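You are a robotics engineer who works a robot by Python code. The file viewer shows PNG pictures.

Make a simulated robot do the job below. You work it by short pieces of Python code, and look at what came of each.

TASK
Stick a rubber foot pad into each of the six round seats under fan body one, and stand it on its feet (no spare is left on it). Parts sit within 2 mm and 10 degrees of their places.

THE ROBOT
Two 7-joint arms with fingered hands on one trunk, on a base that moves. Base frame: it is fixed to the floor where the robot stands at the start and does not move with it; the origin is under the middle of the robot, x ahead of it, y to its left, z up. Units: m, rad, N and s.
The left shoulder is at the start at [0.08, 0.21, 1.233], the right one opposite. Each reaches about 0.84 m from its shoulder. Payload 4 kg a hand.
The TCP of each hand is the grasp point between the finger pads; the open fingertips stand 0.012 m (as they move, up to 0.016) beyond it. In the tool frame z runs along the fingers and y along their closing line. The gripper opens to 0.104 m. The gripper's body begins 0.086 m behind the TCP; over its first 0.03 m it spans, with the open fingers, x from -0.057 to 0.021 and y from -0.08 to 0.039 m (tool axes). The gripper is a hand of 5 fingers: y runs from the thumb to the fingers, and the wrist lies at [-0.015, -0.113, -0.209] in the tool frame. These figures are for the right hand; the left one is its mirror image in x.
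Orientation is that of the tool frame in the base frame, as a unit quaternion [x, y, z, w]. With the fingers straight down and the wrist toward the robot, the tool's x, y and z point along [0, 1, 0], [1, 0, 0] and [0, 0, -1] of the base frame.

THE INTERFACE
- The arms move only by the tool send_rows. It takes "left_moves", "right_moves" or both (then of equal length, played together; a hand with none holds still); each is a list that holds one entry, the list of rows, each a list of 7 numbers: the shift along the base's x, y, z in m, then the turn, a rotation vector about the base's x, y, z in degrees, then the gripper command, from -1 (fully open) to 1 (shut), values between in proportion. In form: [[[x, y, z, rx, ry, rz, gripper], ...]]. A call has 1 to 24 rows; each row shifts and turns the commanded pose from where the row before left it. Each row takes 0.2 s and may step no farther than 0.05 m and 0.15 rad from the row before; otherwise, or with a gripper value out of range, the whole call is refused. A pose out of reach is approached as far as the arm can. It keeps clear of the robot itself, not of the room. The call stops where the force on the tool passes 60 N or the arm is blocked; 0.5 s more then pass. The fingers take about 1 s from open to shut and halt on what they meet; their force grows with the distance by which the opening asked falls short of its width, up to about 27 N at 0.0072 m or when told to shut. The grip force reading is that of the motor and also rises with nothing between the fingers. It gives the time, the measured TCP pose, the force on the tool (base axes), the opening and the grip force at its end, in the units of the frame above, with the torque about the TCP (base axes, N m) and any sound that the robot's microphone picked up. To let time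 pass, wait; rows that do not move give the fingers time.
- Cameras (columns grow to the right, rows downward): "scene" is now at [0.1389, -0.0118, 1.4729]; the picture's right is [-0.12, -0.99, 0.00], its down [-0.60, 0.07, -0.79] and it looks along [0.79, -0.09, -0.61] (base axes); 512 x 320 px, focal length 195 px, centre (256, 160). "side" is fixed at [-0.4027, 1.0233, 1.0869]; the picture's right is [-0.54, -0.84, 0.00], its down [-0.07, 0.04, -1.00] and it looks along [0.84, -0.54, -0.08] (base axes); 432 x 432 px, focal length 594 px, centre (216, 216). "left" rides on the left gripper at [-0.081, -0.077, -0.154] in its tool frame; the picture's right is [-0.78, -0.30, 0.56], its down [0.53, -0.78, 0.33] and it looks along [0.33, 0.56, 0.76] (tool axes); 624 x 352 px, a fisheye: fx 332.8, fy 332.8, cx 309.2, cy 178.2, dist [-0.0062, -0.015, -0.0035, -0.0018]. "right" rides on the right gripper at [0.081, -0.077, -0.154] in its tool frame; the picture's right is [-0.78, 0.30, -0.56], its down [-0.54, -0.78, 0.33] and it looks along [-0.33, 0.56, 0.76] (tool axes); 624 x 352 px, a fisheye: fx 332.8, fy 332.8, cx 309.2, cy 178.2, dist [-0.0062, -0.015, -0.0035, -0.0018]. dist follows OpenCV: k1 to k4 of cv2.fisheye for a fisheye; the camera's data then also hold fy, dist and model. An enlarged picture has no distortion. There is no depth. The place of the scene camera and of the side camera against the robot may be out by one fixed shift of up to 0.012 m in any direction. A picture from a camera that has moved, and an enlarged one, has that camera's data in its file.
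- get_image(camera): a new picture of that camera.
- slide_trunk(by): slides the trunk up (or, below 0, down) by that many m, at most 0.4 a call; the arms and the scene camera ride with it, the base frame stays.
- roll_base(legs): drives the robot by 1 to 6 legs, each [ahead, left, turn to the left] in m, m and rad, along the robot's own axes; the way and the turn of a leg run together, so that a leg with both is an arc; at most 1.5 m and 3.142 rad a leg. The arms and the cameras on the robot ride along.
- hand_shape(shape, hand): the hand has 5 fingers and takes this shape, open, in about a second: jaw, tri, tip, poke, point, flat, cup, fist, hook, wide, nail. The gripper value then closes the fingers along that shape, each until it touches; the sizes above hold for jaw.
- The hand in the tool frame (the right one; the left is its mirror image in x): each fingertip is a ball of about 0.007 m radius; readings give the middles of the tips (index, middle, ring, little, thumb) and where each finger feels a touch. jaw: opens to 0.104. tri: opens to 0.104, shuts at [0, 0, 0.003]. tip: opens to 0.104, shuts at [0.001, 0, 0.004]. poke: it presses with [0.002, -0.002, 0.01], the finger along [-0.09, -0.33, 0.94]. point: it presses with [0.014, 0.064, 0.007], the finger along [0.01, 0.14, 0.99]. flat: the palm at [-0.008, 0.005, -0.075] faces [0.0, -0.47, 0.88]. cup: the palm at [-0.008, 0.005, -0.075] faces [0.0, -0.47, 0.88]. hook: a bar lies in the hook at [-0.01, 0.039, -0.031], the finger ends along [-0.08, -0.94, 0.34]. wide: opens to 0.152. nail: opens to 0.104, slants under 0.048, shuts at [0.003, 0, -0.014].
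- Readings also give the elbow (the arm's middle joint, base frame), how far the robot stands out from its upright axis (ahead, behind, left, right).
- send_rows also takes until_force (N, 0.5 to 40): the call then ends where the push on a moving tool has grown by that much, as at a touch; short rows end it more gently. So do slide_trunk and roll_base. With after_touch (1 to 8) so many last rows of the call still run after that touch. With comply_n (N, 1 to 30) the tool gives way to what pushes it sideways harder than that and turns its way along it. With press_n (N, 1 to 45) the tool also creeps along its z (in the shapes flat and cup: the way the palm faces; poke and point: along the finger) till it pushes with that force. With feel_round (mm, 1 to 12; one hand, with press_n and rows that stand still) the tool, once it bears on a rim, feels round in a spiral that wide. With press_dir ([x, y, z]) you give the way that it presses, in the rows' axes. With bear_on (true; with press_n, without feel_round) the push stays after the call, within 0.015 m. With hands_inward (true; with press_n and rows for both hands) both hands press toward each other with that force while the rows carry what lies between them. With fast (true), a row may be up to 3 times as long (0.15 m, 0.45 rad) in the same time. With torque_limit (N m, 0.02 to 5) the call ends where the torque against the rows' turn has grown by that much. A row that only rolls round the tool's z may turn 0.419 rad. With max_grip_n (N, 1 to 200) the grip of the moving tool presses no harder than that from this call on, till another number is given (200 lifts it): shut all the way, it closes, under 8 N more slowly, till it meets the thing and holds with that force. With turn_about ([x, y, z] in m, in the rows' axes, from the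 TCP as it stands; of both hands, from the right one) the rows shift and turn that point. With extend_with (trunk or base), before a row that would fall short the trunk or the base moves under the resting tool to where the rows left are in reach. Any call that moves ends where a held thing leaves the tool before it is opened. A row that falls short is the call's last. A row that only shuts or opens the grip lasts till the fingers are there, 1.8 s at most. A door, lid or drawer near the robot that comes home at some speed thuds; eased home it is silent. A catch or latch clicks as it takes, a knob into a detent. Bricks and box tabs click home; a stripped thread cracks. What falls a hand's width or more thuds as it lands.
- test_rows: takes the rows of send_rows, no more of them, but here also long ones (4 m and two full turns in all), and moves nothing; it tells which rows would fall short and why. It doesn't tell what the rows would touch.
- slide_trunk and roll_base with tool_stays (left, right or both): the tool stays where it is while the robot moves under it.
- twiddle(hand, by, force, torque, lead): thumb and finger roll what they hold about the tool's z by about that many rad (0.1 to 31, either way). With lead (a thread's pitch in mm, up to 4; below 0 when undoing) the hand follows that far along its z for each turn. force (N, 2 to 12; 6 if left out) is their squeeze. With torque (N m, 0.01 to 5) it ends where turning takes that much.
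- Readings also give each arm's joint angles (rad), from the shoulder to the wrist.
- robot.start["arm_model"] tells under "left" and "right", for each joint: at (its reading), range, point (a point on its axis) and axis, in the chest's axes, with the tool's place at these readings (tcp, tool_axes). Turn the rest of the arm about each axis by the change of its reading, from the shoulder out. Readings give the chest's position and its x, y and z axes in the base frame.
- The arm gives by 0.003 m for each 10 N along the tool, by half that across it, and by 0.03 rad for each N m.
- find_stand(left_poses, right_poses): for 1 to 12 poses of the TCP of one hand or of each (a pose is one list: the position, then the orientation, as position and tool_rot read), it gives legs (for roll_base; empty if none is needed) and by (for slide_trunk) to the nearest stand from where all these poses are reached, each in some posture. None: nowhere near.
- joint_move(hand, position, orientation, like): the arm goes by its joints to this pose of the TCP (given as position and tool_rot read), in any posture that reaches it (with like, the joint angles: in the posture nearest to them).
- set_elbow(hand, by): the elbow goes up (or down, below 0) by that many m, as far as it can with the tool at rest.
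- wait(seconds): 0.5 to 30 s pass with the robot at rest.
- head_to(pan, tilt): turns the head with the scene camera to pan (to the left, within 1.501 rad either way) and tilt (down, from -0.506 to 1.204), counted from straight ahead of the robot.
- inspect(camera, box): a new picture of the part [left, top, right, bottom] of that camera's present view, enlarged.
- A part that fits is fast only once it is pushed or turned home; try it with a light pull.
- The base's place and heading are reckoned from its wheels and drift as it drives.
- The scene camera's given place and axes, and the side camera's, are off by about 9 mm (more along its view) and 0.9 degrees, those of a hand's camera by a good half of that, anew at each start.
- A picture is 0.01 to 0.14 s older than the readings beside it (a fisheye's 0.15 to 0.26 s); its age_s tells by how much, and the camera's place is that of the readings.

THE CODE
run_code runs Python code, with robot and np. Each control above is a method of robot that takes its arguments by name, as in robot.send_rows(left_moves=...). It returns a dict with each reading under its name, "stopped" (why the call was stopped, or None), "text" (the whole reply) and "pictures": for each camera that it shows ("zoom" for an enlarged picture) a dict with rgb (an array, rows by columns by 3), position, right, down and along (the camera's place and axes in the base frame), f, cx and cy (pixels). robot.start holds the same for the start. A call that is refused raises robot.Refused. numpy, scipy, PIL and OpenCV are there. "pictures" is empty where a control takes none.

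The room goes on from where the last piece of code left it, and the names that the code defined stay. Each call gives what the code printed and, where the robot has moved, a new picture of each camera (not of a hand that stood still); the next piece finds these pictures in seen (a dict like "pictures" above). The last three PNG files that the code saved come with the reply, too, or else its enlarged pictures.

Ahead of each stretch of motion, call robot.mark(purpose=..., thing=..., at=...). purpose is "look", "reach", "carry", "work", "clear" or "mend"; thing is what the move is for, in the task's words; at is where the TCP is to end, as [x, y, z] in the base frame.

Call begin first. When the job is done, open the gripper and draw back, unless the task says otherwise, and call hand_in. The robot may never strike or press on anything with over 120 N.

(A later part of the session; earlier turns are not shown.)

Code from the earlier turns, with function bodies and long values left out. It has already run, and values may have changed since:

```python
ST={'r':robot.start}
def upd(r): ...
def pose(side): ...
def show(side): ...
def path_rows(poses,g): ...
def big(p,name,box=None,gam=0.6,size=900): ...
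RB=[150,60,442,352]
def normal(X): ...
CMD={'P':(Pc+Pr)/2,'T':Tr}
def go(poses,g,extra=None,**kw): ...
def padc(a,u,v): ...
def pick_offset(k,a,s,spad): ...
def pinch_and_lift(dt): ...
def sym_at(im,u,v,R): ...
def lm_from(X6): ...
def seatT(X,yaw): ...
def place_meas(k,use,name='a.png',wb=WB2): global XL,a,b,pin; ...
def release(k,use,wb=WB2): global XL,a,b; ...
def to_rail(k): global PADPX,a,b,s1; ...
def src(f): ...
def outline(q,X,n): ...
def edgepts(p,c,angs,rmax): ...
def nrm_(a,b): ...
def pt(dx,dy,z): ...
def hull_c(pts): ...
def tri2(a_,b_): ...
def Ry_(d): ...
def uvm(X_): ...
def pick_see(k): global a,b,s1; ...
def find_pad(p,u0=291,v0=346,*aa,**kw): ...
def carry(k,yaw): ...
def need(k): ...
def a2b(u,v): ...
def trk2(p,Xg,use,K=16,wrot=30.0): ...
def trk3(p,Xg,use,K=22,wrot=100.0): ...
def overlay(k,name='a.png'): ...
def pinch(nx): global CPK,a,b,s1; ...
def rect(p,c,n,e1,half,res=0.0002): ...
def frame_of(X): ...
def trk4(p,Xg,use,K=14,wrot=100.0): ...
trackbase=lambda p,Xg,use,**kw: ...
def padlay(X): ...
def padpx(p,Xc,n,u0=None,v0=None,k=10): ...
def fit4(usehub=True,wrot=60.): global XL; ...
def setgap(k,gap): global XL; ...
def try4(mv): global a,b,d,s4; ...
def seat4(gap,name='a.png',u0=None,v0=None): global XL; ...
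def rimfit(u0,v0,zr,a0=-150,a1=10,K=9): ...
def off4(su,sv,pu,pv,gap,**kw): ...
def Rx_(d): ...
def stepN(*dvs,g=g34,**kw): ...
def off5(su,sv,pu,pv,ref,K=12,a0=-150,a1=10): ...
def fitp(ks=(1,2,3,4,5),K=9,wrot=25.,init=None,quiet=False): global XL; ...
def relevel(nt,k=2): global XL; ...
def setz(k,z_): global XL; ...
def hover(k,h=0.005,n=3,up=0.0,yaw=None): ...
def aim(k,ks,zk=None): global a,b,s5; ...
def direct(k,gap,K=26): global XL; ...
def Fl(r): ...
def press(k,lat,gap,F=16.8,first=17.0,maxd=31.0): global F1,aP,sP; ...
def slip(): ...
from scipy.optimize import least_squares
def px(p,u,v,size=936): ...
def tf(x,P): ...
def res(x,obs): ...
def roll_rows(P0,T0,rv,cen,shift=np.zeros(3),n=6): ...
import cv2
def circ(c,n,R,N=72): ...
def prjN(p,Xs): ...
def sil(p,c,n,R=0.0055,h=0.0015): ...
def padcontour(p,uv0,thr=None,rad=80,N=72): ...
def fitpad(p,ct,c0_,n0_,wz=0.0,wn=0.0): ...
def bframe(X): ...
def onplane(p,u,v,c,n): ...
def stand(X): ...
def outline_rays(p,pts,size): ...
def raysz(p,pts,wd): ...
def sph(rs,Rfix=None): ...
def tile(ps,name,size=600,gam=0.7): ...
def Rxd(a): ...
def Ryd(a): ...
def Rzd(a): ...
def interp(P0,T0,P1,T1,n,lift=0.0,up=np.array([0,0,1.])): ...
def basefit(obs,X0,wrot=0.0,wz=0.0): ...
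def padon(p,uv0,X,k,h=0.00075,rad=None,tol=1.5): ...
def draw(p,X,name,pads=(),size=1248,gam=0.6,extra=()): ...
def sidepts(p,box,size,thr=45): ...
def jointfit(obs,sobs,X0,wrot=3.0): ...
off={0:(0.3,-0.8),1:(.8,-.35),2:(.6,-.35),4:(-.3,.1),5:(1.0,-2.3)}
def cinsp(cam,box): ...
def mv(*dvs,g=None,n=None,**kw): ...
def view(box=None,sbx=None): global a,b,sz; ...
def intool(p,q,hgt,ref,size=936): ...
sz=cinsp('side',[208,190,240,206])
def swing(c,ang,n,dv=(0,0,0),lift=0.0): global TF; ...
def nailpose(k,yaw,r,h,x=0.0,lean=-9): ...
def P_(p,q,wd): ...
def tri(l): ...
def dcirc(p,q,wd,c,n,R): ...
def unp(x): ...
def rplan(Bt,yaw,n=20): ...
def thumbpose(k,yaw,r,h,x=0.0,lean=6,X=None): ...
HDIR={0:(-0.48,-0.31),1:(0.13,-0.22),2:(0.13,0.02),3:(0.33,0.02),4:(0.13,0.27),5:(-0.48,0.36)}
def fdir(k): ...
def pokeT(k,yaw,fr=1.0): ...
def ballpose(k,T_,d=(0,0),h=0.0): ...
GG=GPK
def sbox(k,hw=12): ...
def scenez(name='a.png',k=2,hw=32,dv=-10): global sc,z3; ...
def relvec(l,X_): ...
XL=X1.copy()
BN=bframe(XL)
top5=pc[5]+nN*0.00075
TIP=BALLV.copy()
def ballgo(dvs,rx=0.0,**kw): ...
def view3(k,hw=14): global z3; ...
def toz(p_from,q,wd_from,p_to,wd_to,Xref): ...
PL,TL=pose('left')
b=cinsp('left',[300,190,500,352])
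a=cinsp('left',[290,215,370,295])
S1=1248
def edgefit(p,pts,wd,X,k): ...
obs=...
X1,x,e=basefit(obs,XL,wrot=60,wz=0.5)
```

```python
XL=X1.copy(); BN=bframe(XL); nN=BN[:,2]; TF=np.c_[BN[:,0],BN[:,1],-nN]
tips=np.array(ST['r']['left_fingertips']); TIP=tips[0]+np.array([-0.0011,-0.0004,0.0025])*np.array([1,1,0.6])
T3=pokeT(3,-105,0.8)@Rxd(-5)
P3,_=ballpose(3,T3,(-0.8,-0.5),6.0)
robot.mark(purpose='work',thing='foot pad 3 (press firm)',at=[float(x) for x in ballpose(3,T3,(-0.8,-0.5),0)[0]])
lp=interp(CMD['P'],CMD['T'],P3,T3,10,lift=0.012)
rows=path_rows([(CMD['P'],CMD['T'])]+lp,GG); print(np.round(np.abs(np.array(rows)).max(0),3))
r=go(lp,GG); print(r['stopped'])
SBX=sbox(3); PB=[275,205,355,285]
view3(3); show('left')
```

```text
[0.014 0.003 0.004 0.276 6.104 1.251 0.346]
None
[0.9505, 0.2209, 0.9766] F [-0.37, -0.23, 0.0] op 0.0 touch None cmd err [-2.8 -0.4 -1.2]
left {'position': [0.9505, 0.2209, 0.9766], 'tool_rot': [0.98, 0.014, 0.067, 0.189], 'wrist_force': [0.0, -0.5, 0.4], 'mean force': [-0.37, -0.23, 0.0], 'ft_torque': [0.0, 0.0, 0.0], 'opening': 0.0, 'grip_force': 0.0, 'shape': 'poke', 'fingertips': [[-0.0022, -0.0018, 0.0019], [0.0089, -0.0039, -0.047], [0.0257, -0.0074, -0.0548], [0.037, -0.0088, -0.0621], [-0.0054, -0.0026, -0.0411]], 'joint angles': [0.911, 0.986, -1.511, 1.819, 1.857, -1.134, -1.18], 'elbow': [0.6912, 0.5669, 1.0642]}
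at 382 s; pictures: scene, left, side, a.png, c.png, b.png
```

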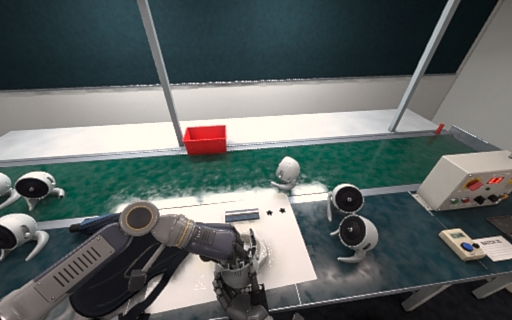

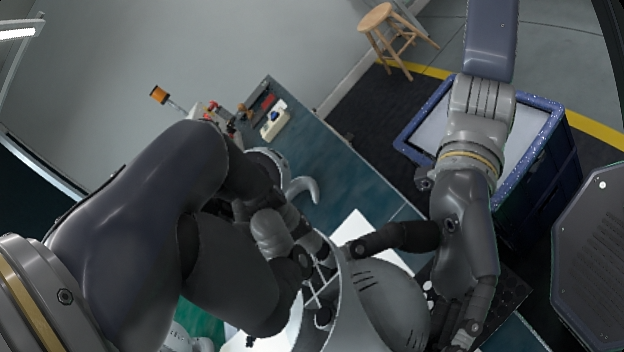

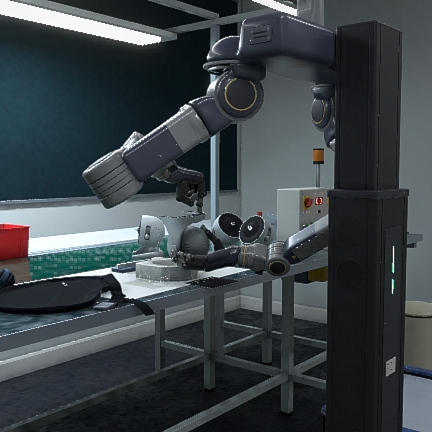

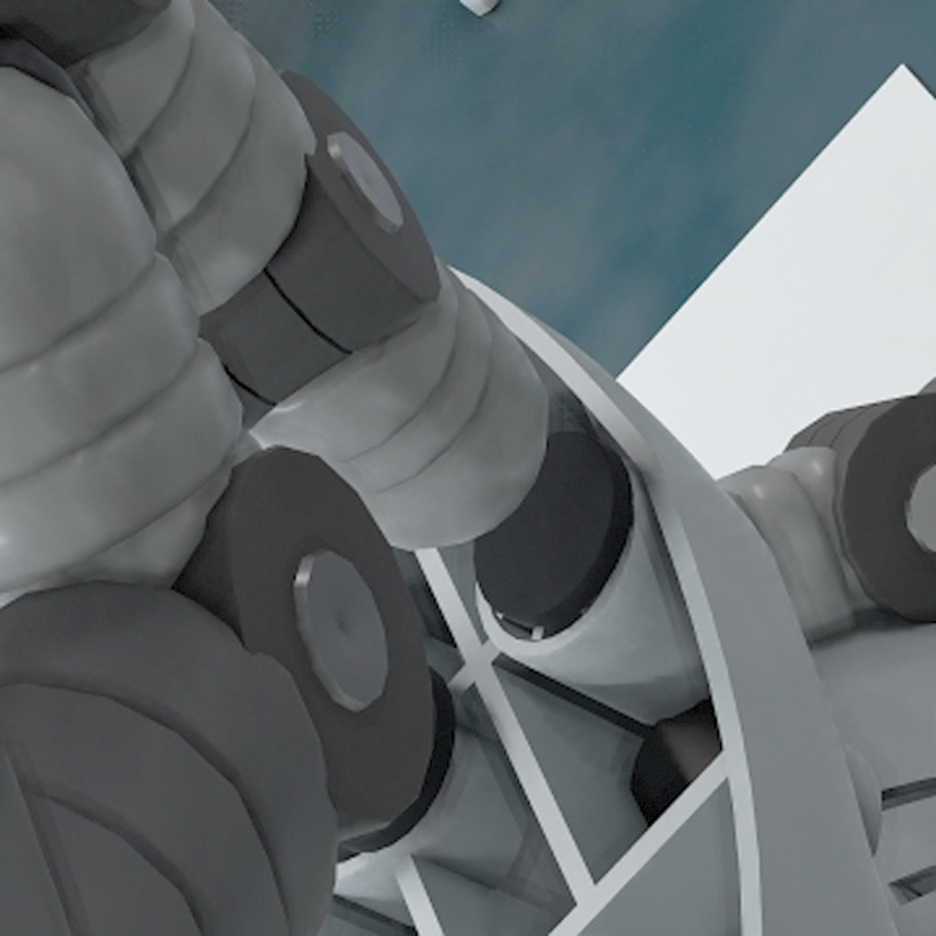

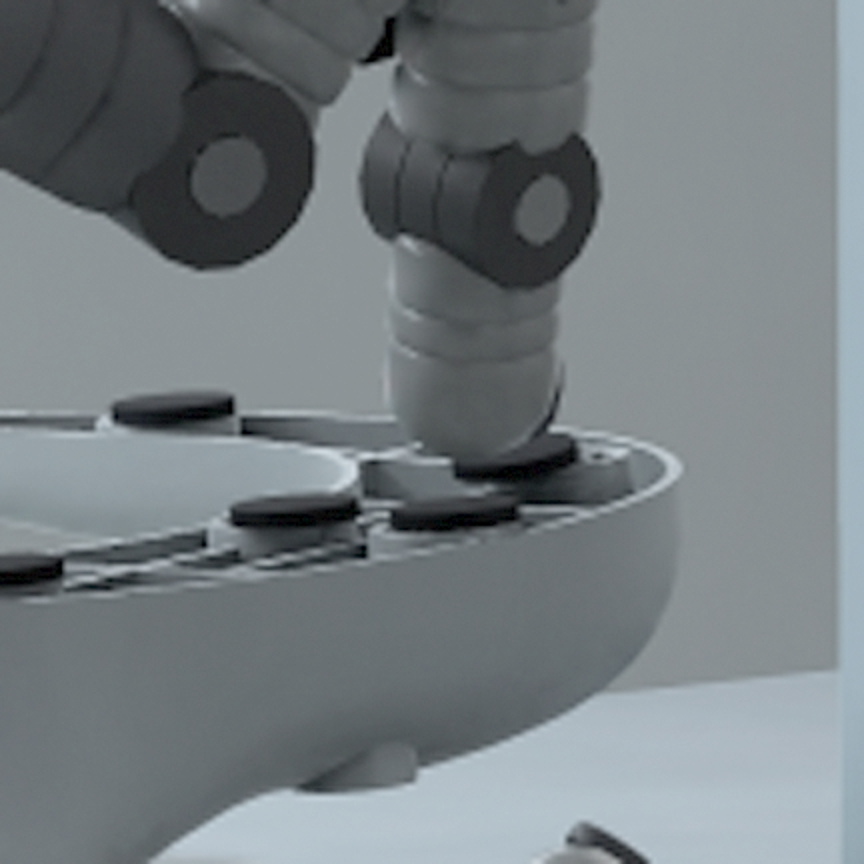

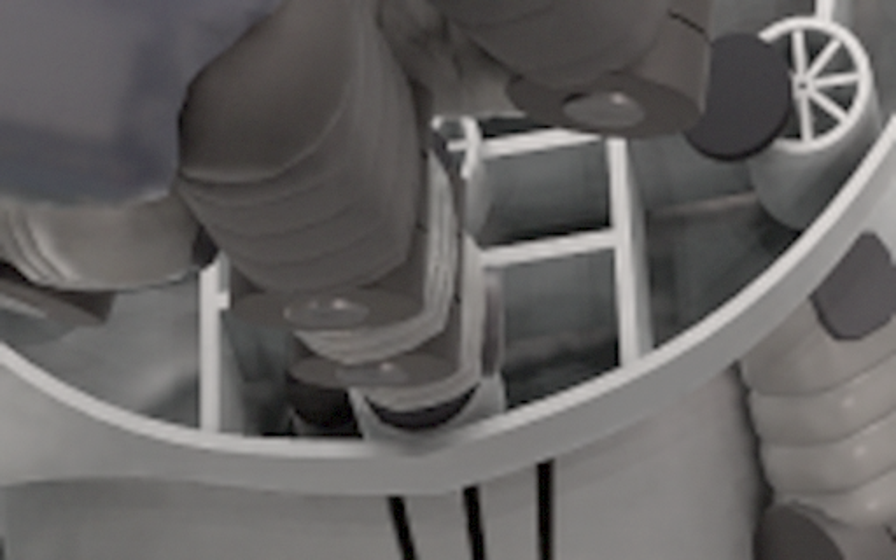

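```python
def topk(k): return XL[k]+BN@np.r_[off[k],1.5]*1e-3
d,e=relvec([(a,(546,526),(425,427),936),(sz,(454,506),(472,376),864)],topk(3)); d=d@BN; print(np.round(d,2),e)
RREF=cinsp('right',RB)
def forces():
    r=ST['r']; fl=np.array(r.get('left_mean force',r['left_wrist_force'])); fr=np.array(r.get('right_mean force',r['right_wrist_force']))
    print('left F (fwd,left,up)',np.round(fl@BN,1),' right F',np.round(fr@BN,1),'tip',r['left_fingertips'][0],'touch',(r.get('left_touch') or [None])[0],'R open',r['right_opening'])
gap=d[2]-7
ballgo([(-d[0]*.5,-d[1]*.5,gap*0.3),(-d[0]*.5,-d[1]*.5,gap*0.3)])
ballgo([(0,0,0.45)]*10,until_force=1.5)
view3(3); forces()
```

```text
[-1.41 -1.47 10.56] [-0.03 -0.3  -0.28  0.17]
STOPPED: stopped in row 10 (left hand): the force on the tool changed by as much as was asked; the commanded pose now lies on the row's line, as far along as the tool got
STOP stopped in row 10 (left hand): the force on the tool changed by as much as was asked; the commanded pose now lies on the row's line, as far along as the tool got
[0.9522, 0.2229, 0.9717] F [-0.23, -0.37, 0.0] op 0.0 touch [[-0.0032, 0.0017, 0.0103], None, None, None, None] cmd err [-0.  -0.  -0.1]
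left F (fwd,left,up) [-0.3 -0.3 -0. ]  right F [-0.5  0.5 -1.5] tip [-0.0021, 0.0001, 0.0026] touch [-0.0032, 0.0017, 0.0103] R open 0.1014
at 385 s; pictures: scene, left, side, a.png, c.png, b.png
```

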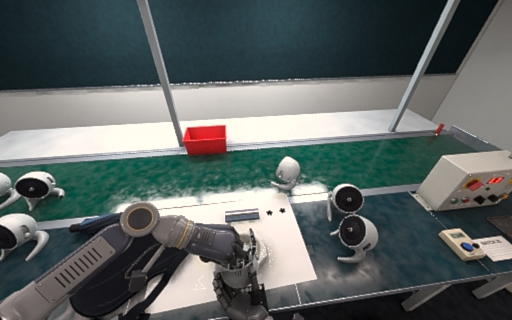

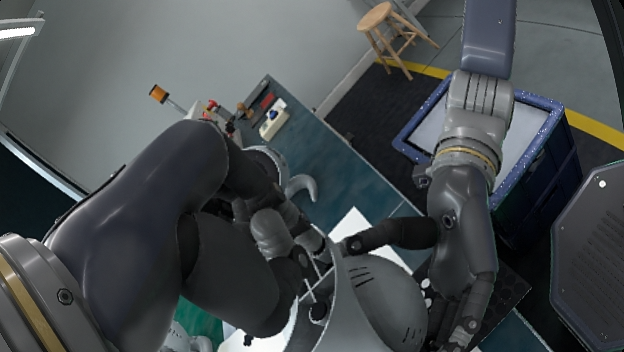

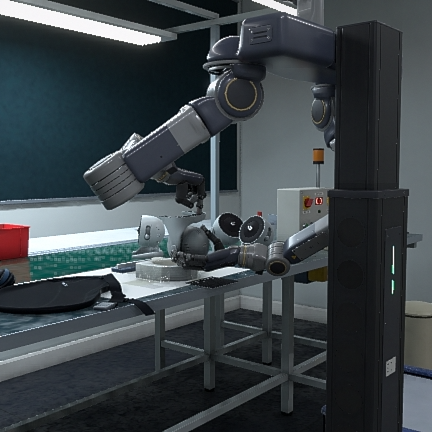

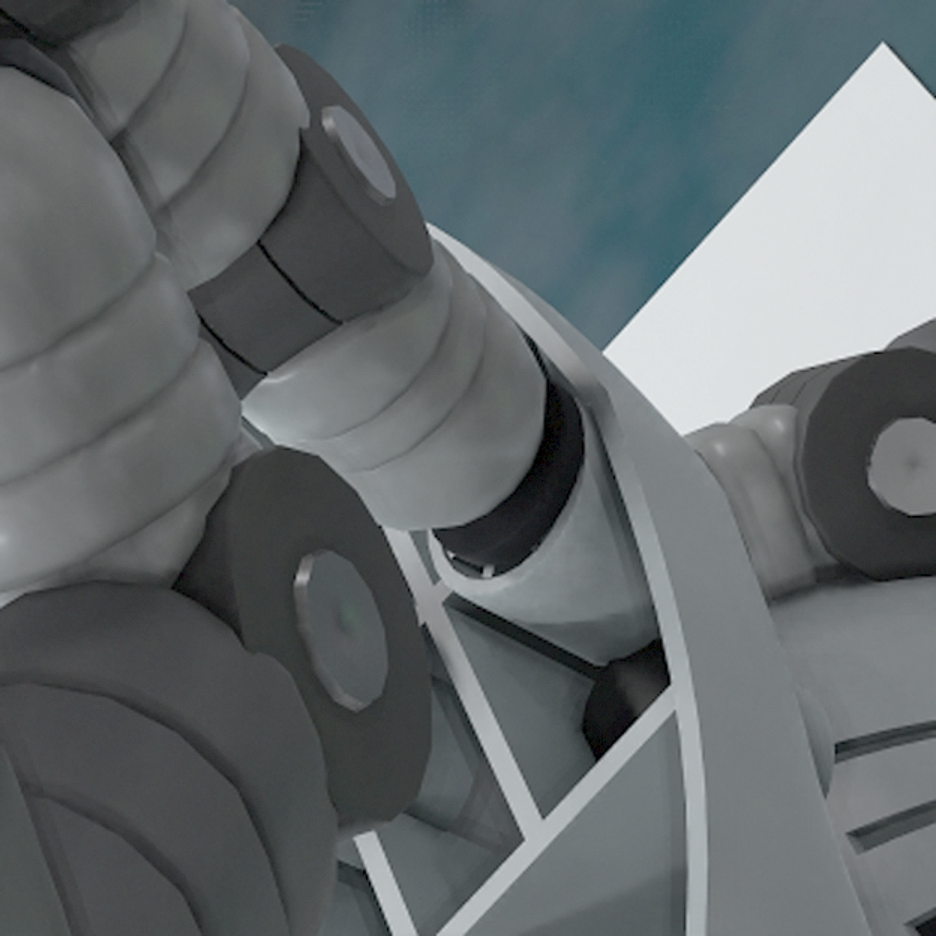

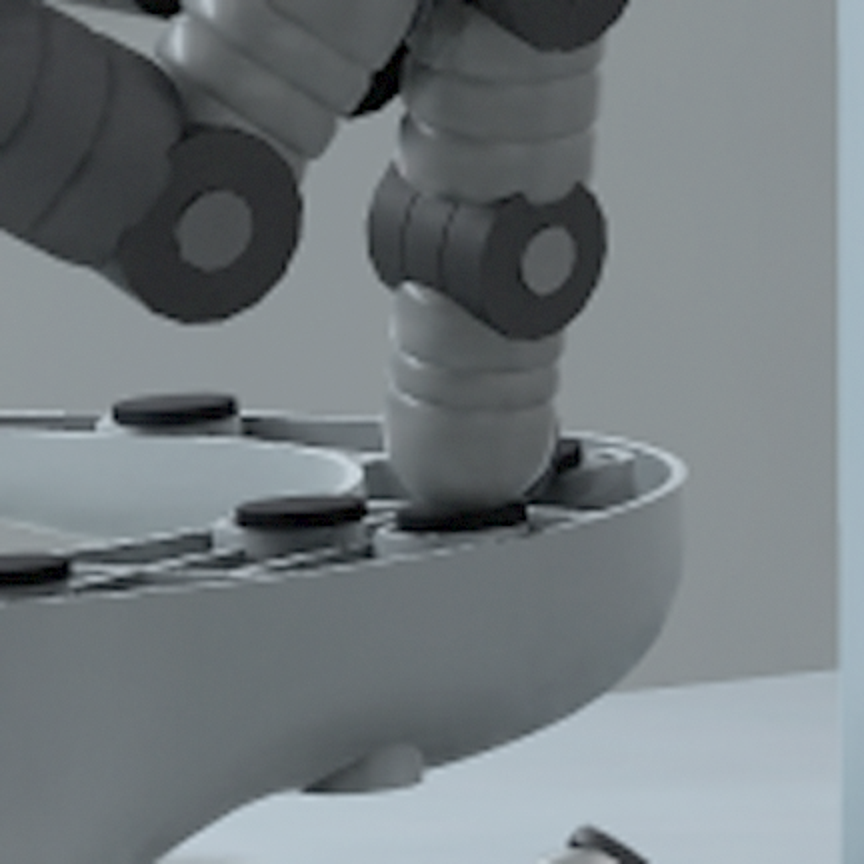

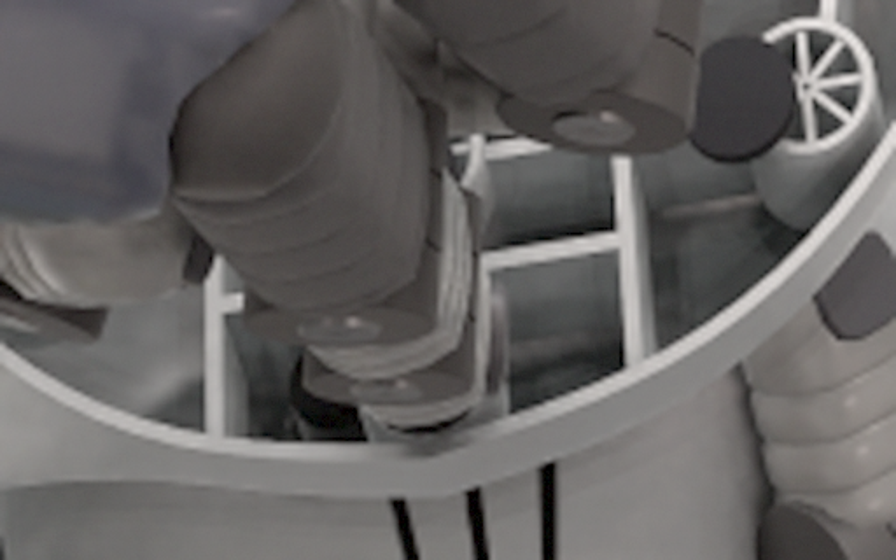

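```python
def pushk(k,depth,lat=(0,0),step=0.6,F=None):
    n=max(2,int(np.ceil(depth/step))); dv=np.array([HDIR[k][0]*depth+lat[0],HDIR[k][1]*depth+lat[1],depth])/n
    kw={} if F is None else dict(until_force=float(F))
    r=ballgo([dv]*n+[(0,0,0)]*2,**kw); forces(); return r
def headslip():
    rn_=cinsp('right',RB); g0=cv2.cvtColor(RREF['rgb'],cv2.COLOR_RGB2GRAY); g1=cv2.cvtColor(rn_['rgb'],cv2.COLOR_RGB2GRAY)
    t=g0[295:460,255:345]; m=cv2.matchTemplate(g1,t,cv2.TM_CCOEFF_NORMED); _,mx,_,loc=cv2.minMaxLoc(m)
    print('head in right picture moved px',np.array(loc)-[255,295],round(mx,2),'(about 4.5 px a mm)')
pushk(3,5.0,(0,1.0)); view3(3); headslip()
```

```text
left F (fwd,left,up) [-2.7 -1.1  7.9]  right F [ 0.5  1.2 -2.5] tip [-0.0013, 0.0007, 0.0027] touch [-0.0037, 0.0018, 0.008] R open 0.1012
[0.9521, 0.2224, 0.9694] F [-2.18, -1.39, 8.17] op 0.0 touch [[-0.0025, 0.0013, 0.0081], None, None, None, None] cmd err [-1.9 -1.4 -2.8]
head in right picture moved px [-2 -2] 0.99 (about 4.5 px a mm)
at 388 s; pictures: scene, side, a.png, c.png, b.png
```

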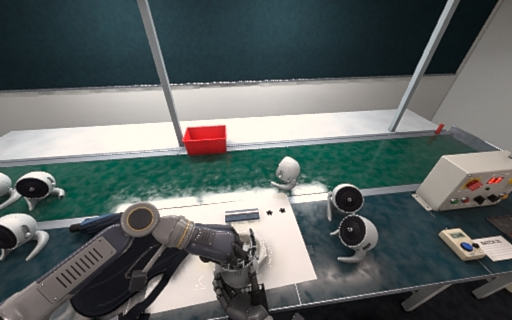

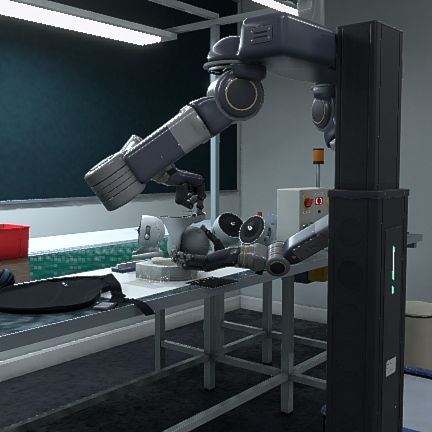

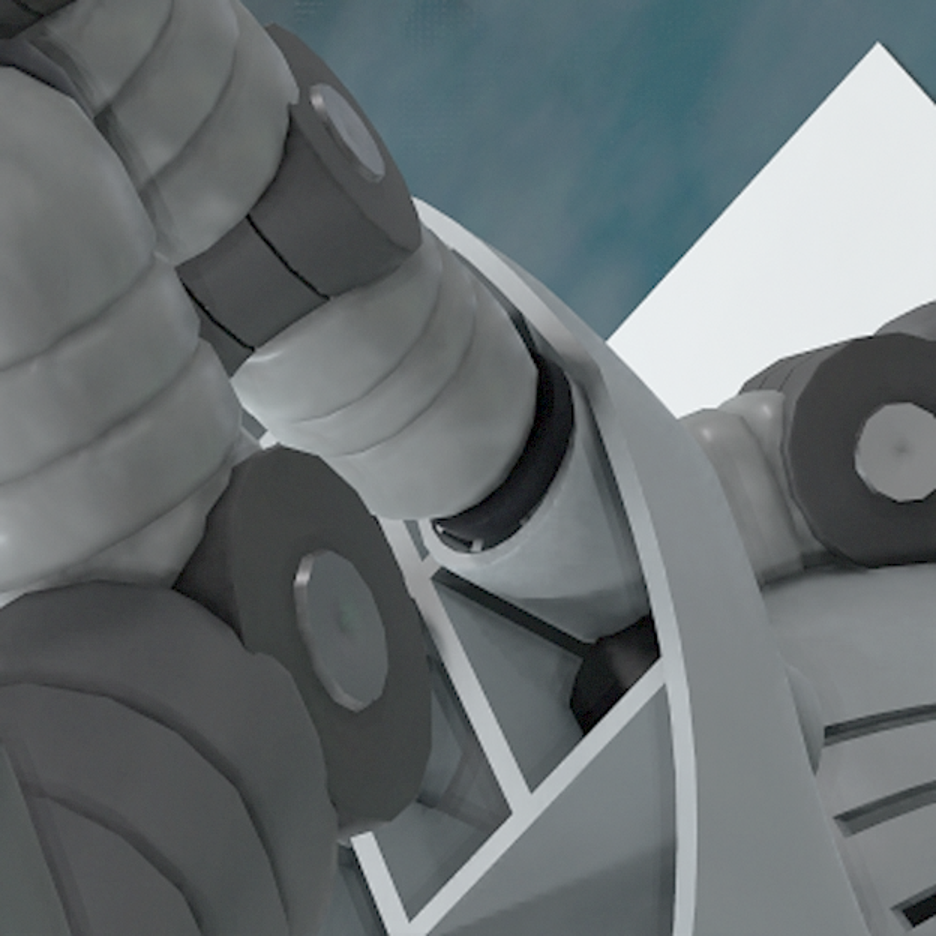

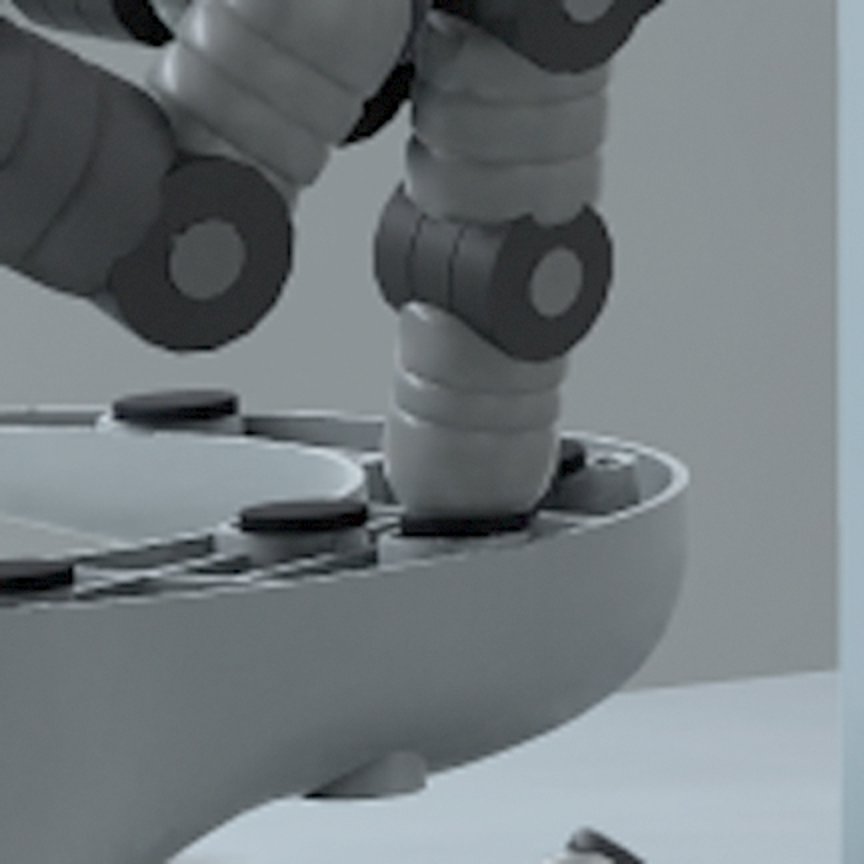

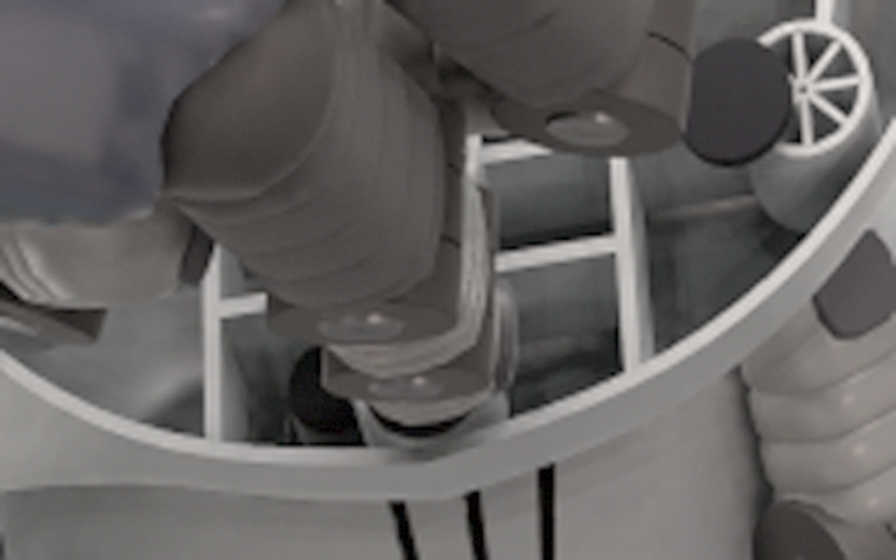

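```python
pushk(3,8.5,(0.6,0.3),step=0.7); view3(3); headslip(); forces()
```

```text
left F (fwd,left,up) [-8.4 -5.  21.3]  right F [ 3.3  4.1 -4.1] tip [-0.0029, -0.0026, 0.0019] touch [-0.0046, -0.0015, 0.0086] R open 0.1026
[0.9509, 0.2204, 0.9679] F [-6.69, -5.24, 20.95] op 0.0 touch [[-0.0089, 0.0, 0.0093], None, None, None, None] cmd err [-7.  -3.2 -9.6]
head in right picture moved px [-13 -10] 0.94 (about 4.5 px a mm)
left F (fwd,left,up) [-8.3 -4.6 20.5]  right F [ 2.9  4.3 -4.4] tip [-0.0051, -0.0007, 0.004] touch [-0.0089, 0.0, 0.0093] R open 0.1026
at 394 s; pictures: scene, left, side, a.png, c.png, b.png
```

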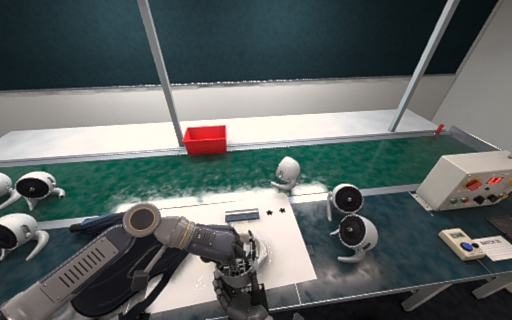

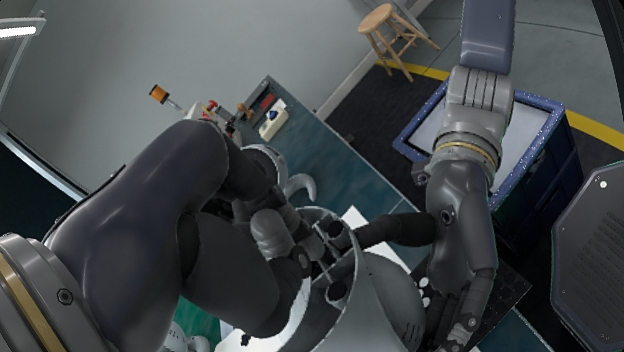

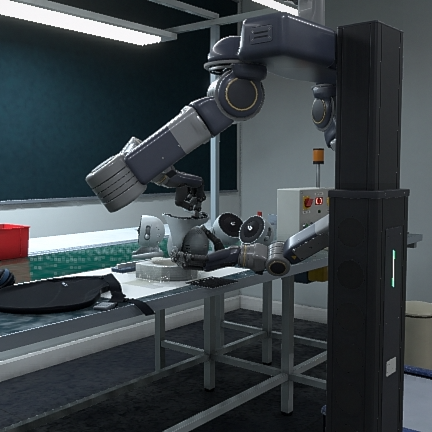

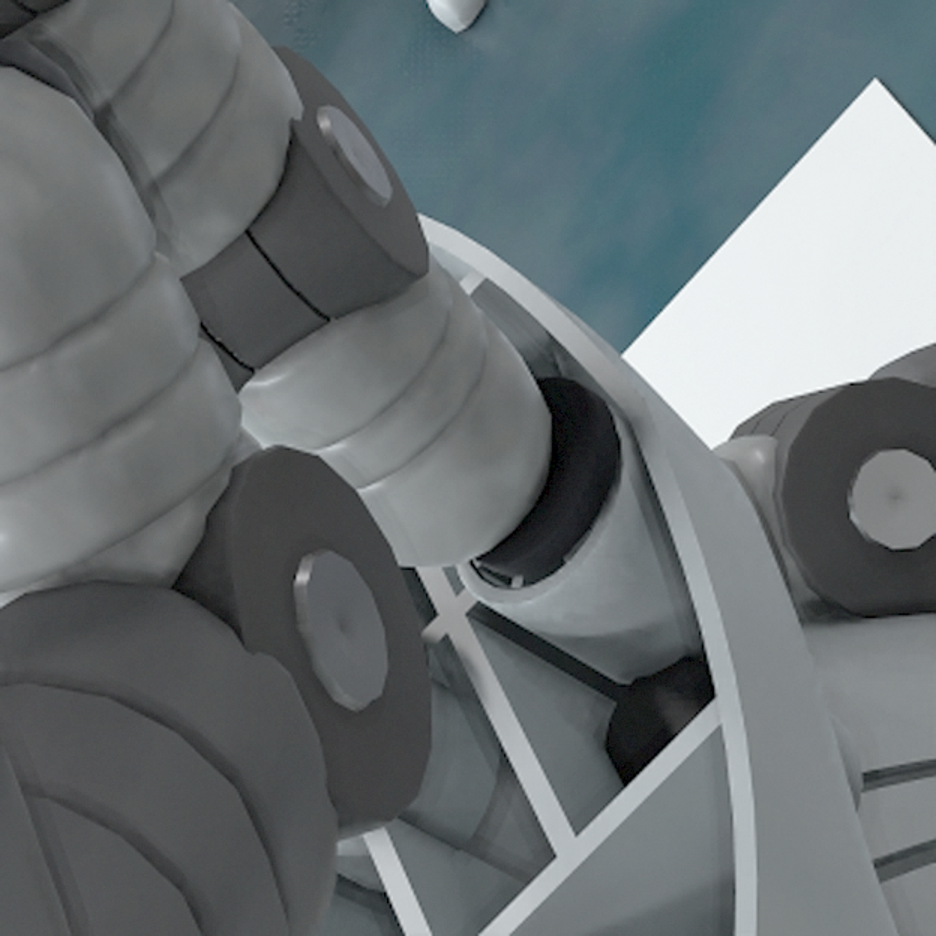

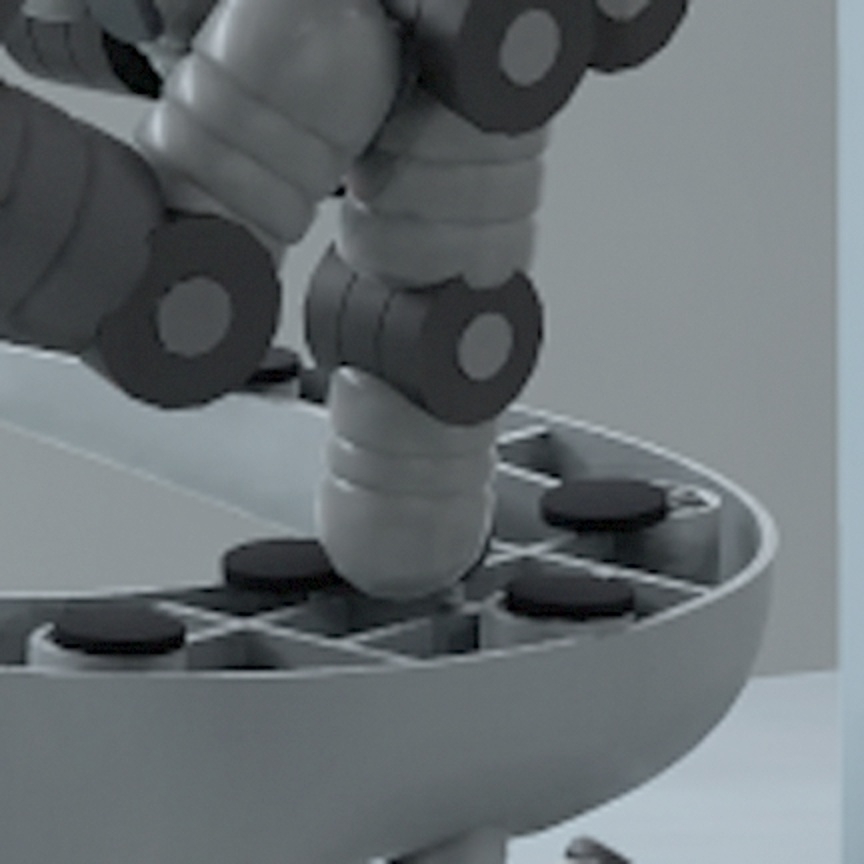

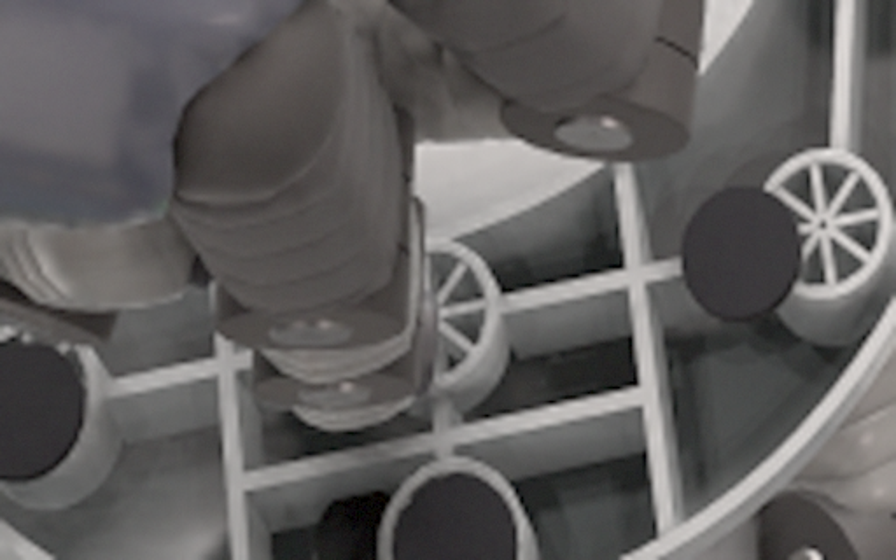

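```python
scenez(hw=40,dv=-10)
sd=cinsp('side',[156,190,226,260]); big(sd,'c.png',size=1100)
b=cinsp('left',[250,180,410,340]); big(b,'b.png',size=1000,gam=0.55)
```

```text
at 394 s; pictures: a.png, c.png, b.png
```

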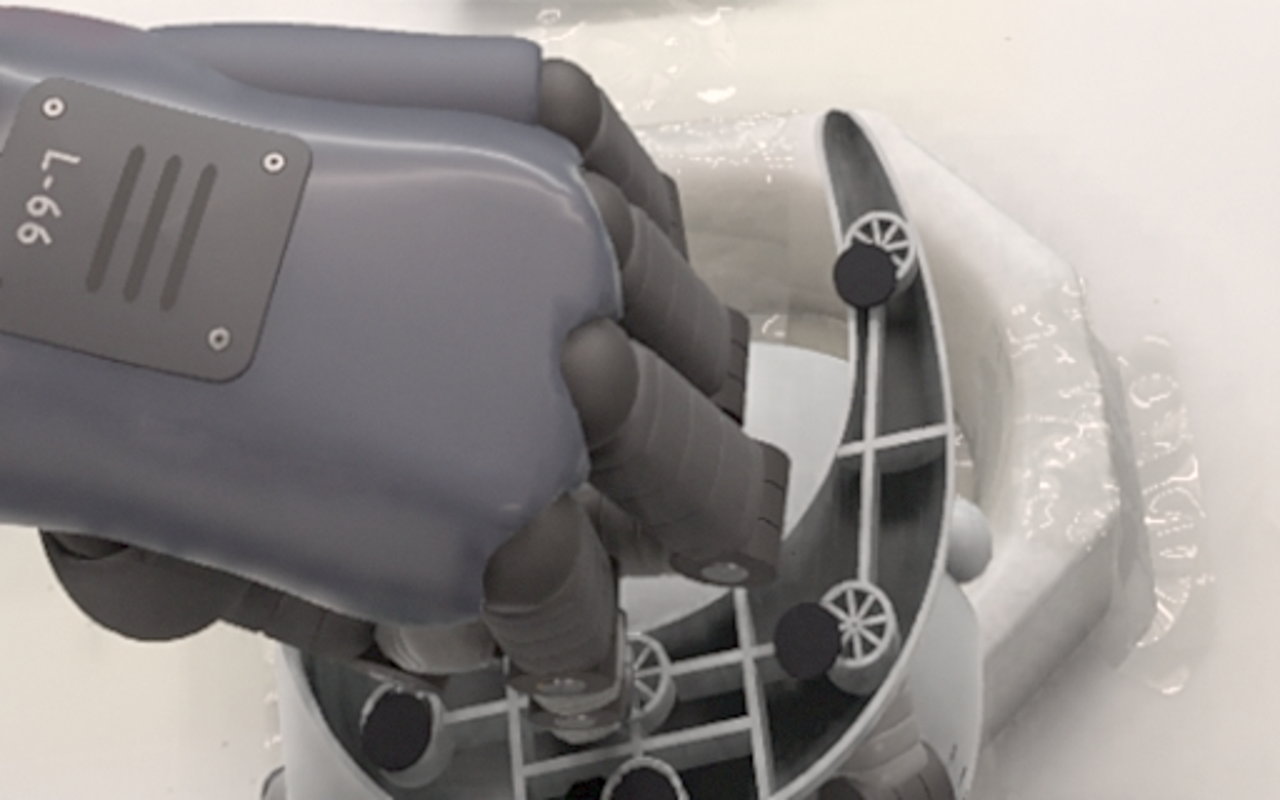

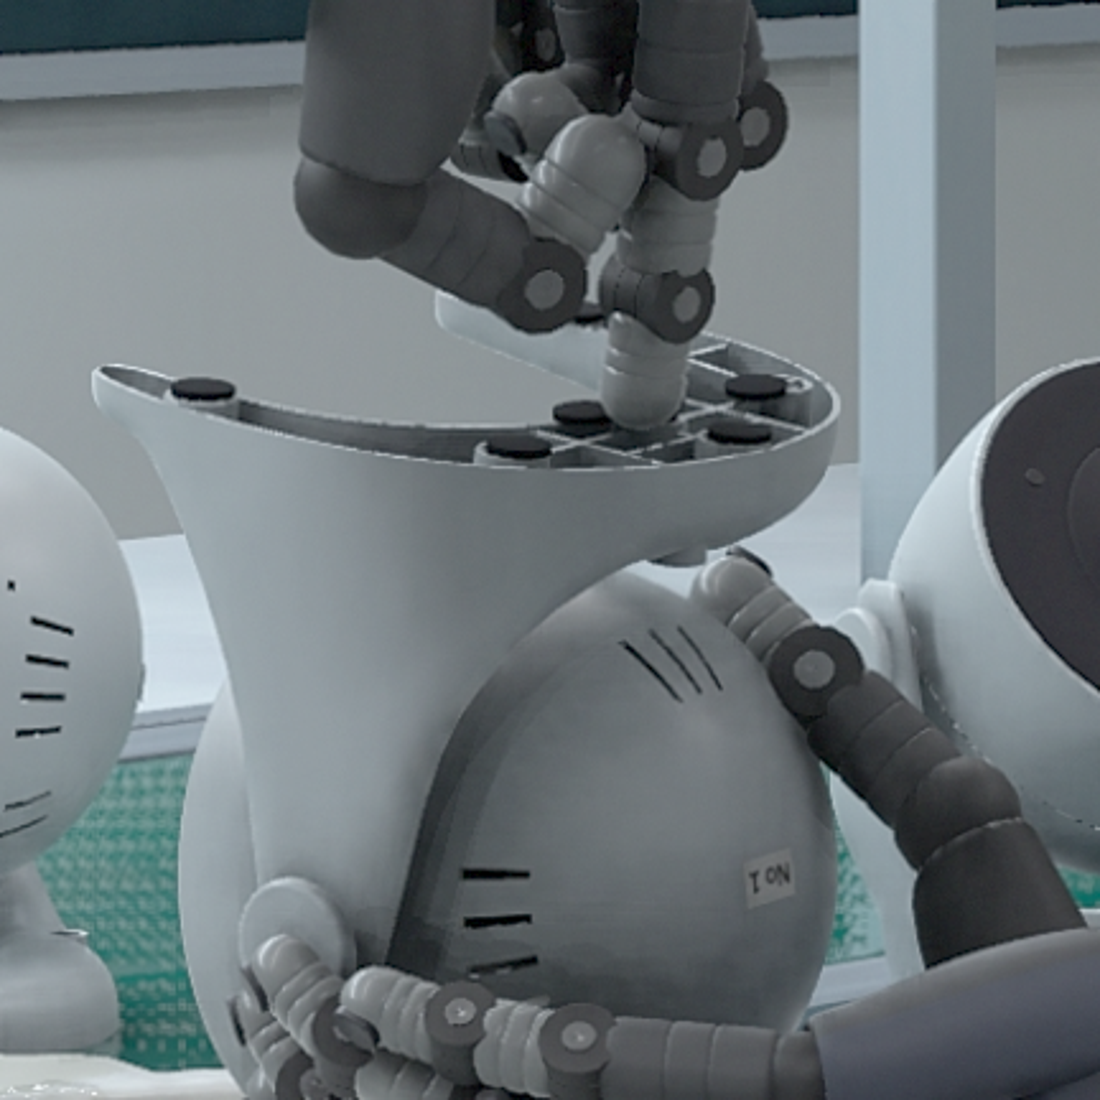

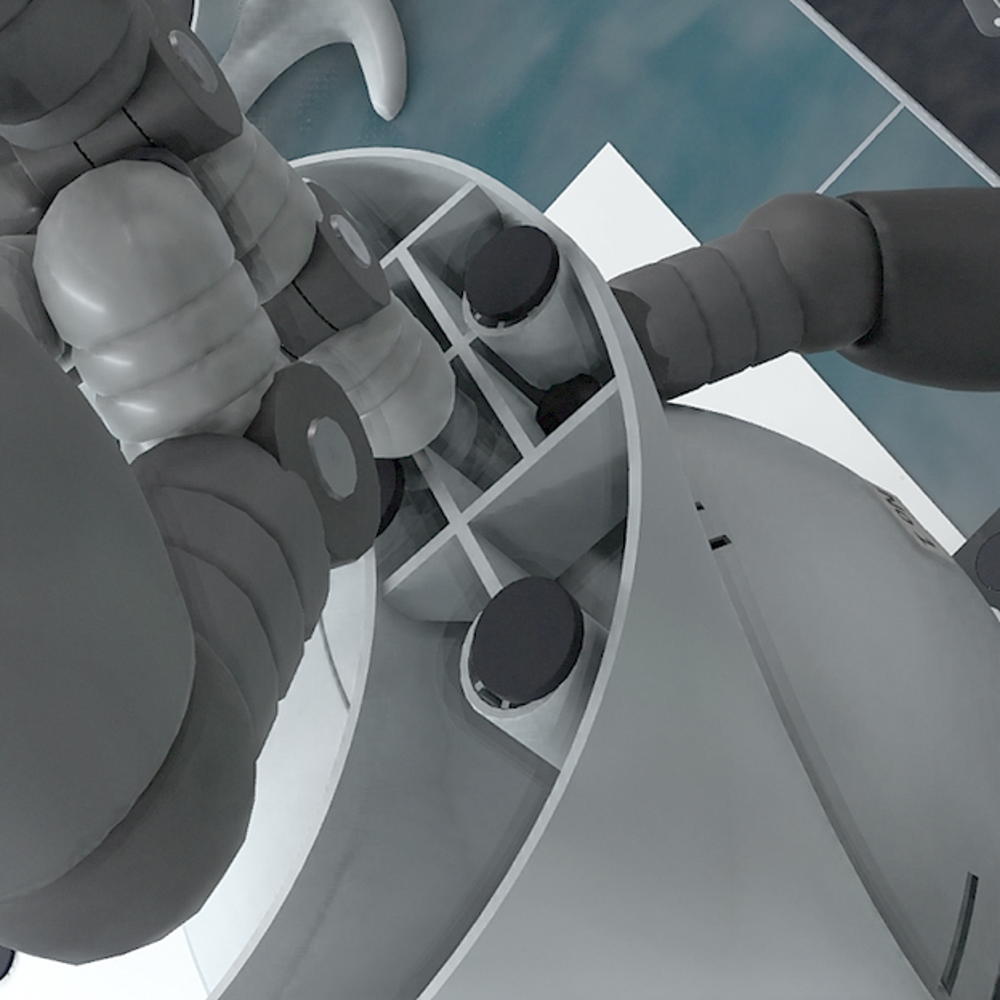

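```python
robot.mark(purpose='mend',thing='fan body one (lift off, then level the stand again)',at=[float(x) for x in CMD['P']+nN*0.015])
ballgo([(-0.05,-0.05,-0.4)]*10+[(0,0,-0.7),(0,0,-1.2),(0,0,-2),(0,0,-3),(0,0,-3),(0,0,-2)])
upd(robot.wait(seconds=0.5)); forces(); headslip()
scenez(hw=40,dv=-4)
sd=cinsp('side',[156,190,226,260]); big(sd,'c.png',size=1100)
b=cinsp('left',[240,180,412,352]); big(b,'b.png',size=1000,gam=0.55)
```

```text
left F (fwd,left,up) [-0.1 -0.2 -0.3]  right F [ 0.   0.2 -3.1] tip [-0.0023, 0.0002, 0.0027] touch None R open 0.1021
head in right picture moved px [-11  -5] 0.94 (about 4.5 px a mm)
at 399 s; pictures: scene, left, side, a.png, c.png, b.png
```

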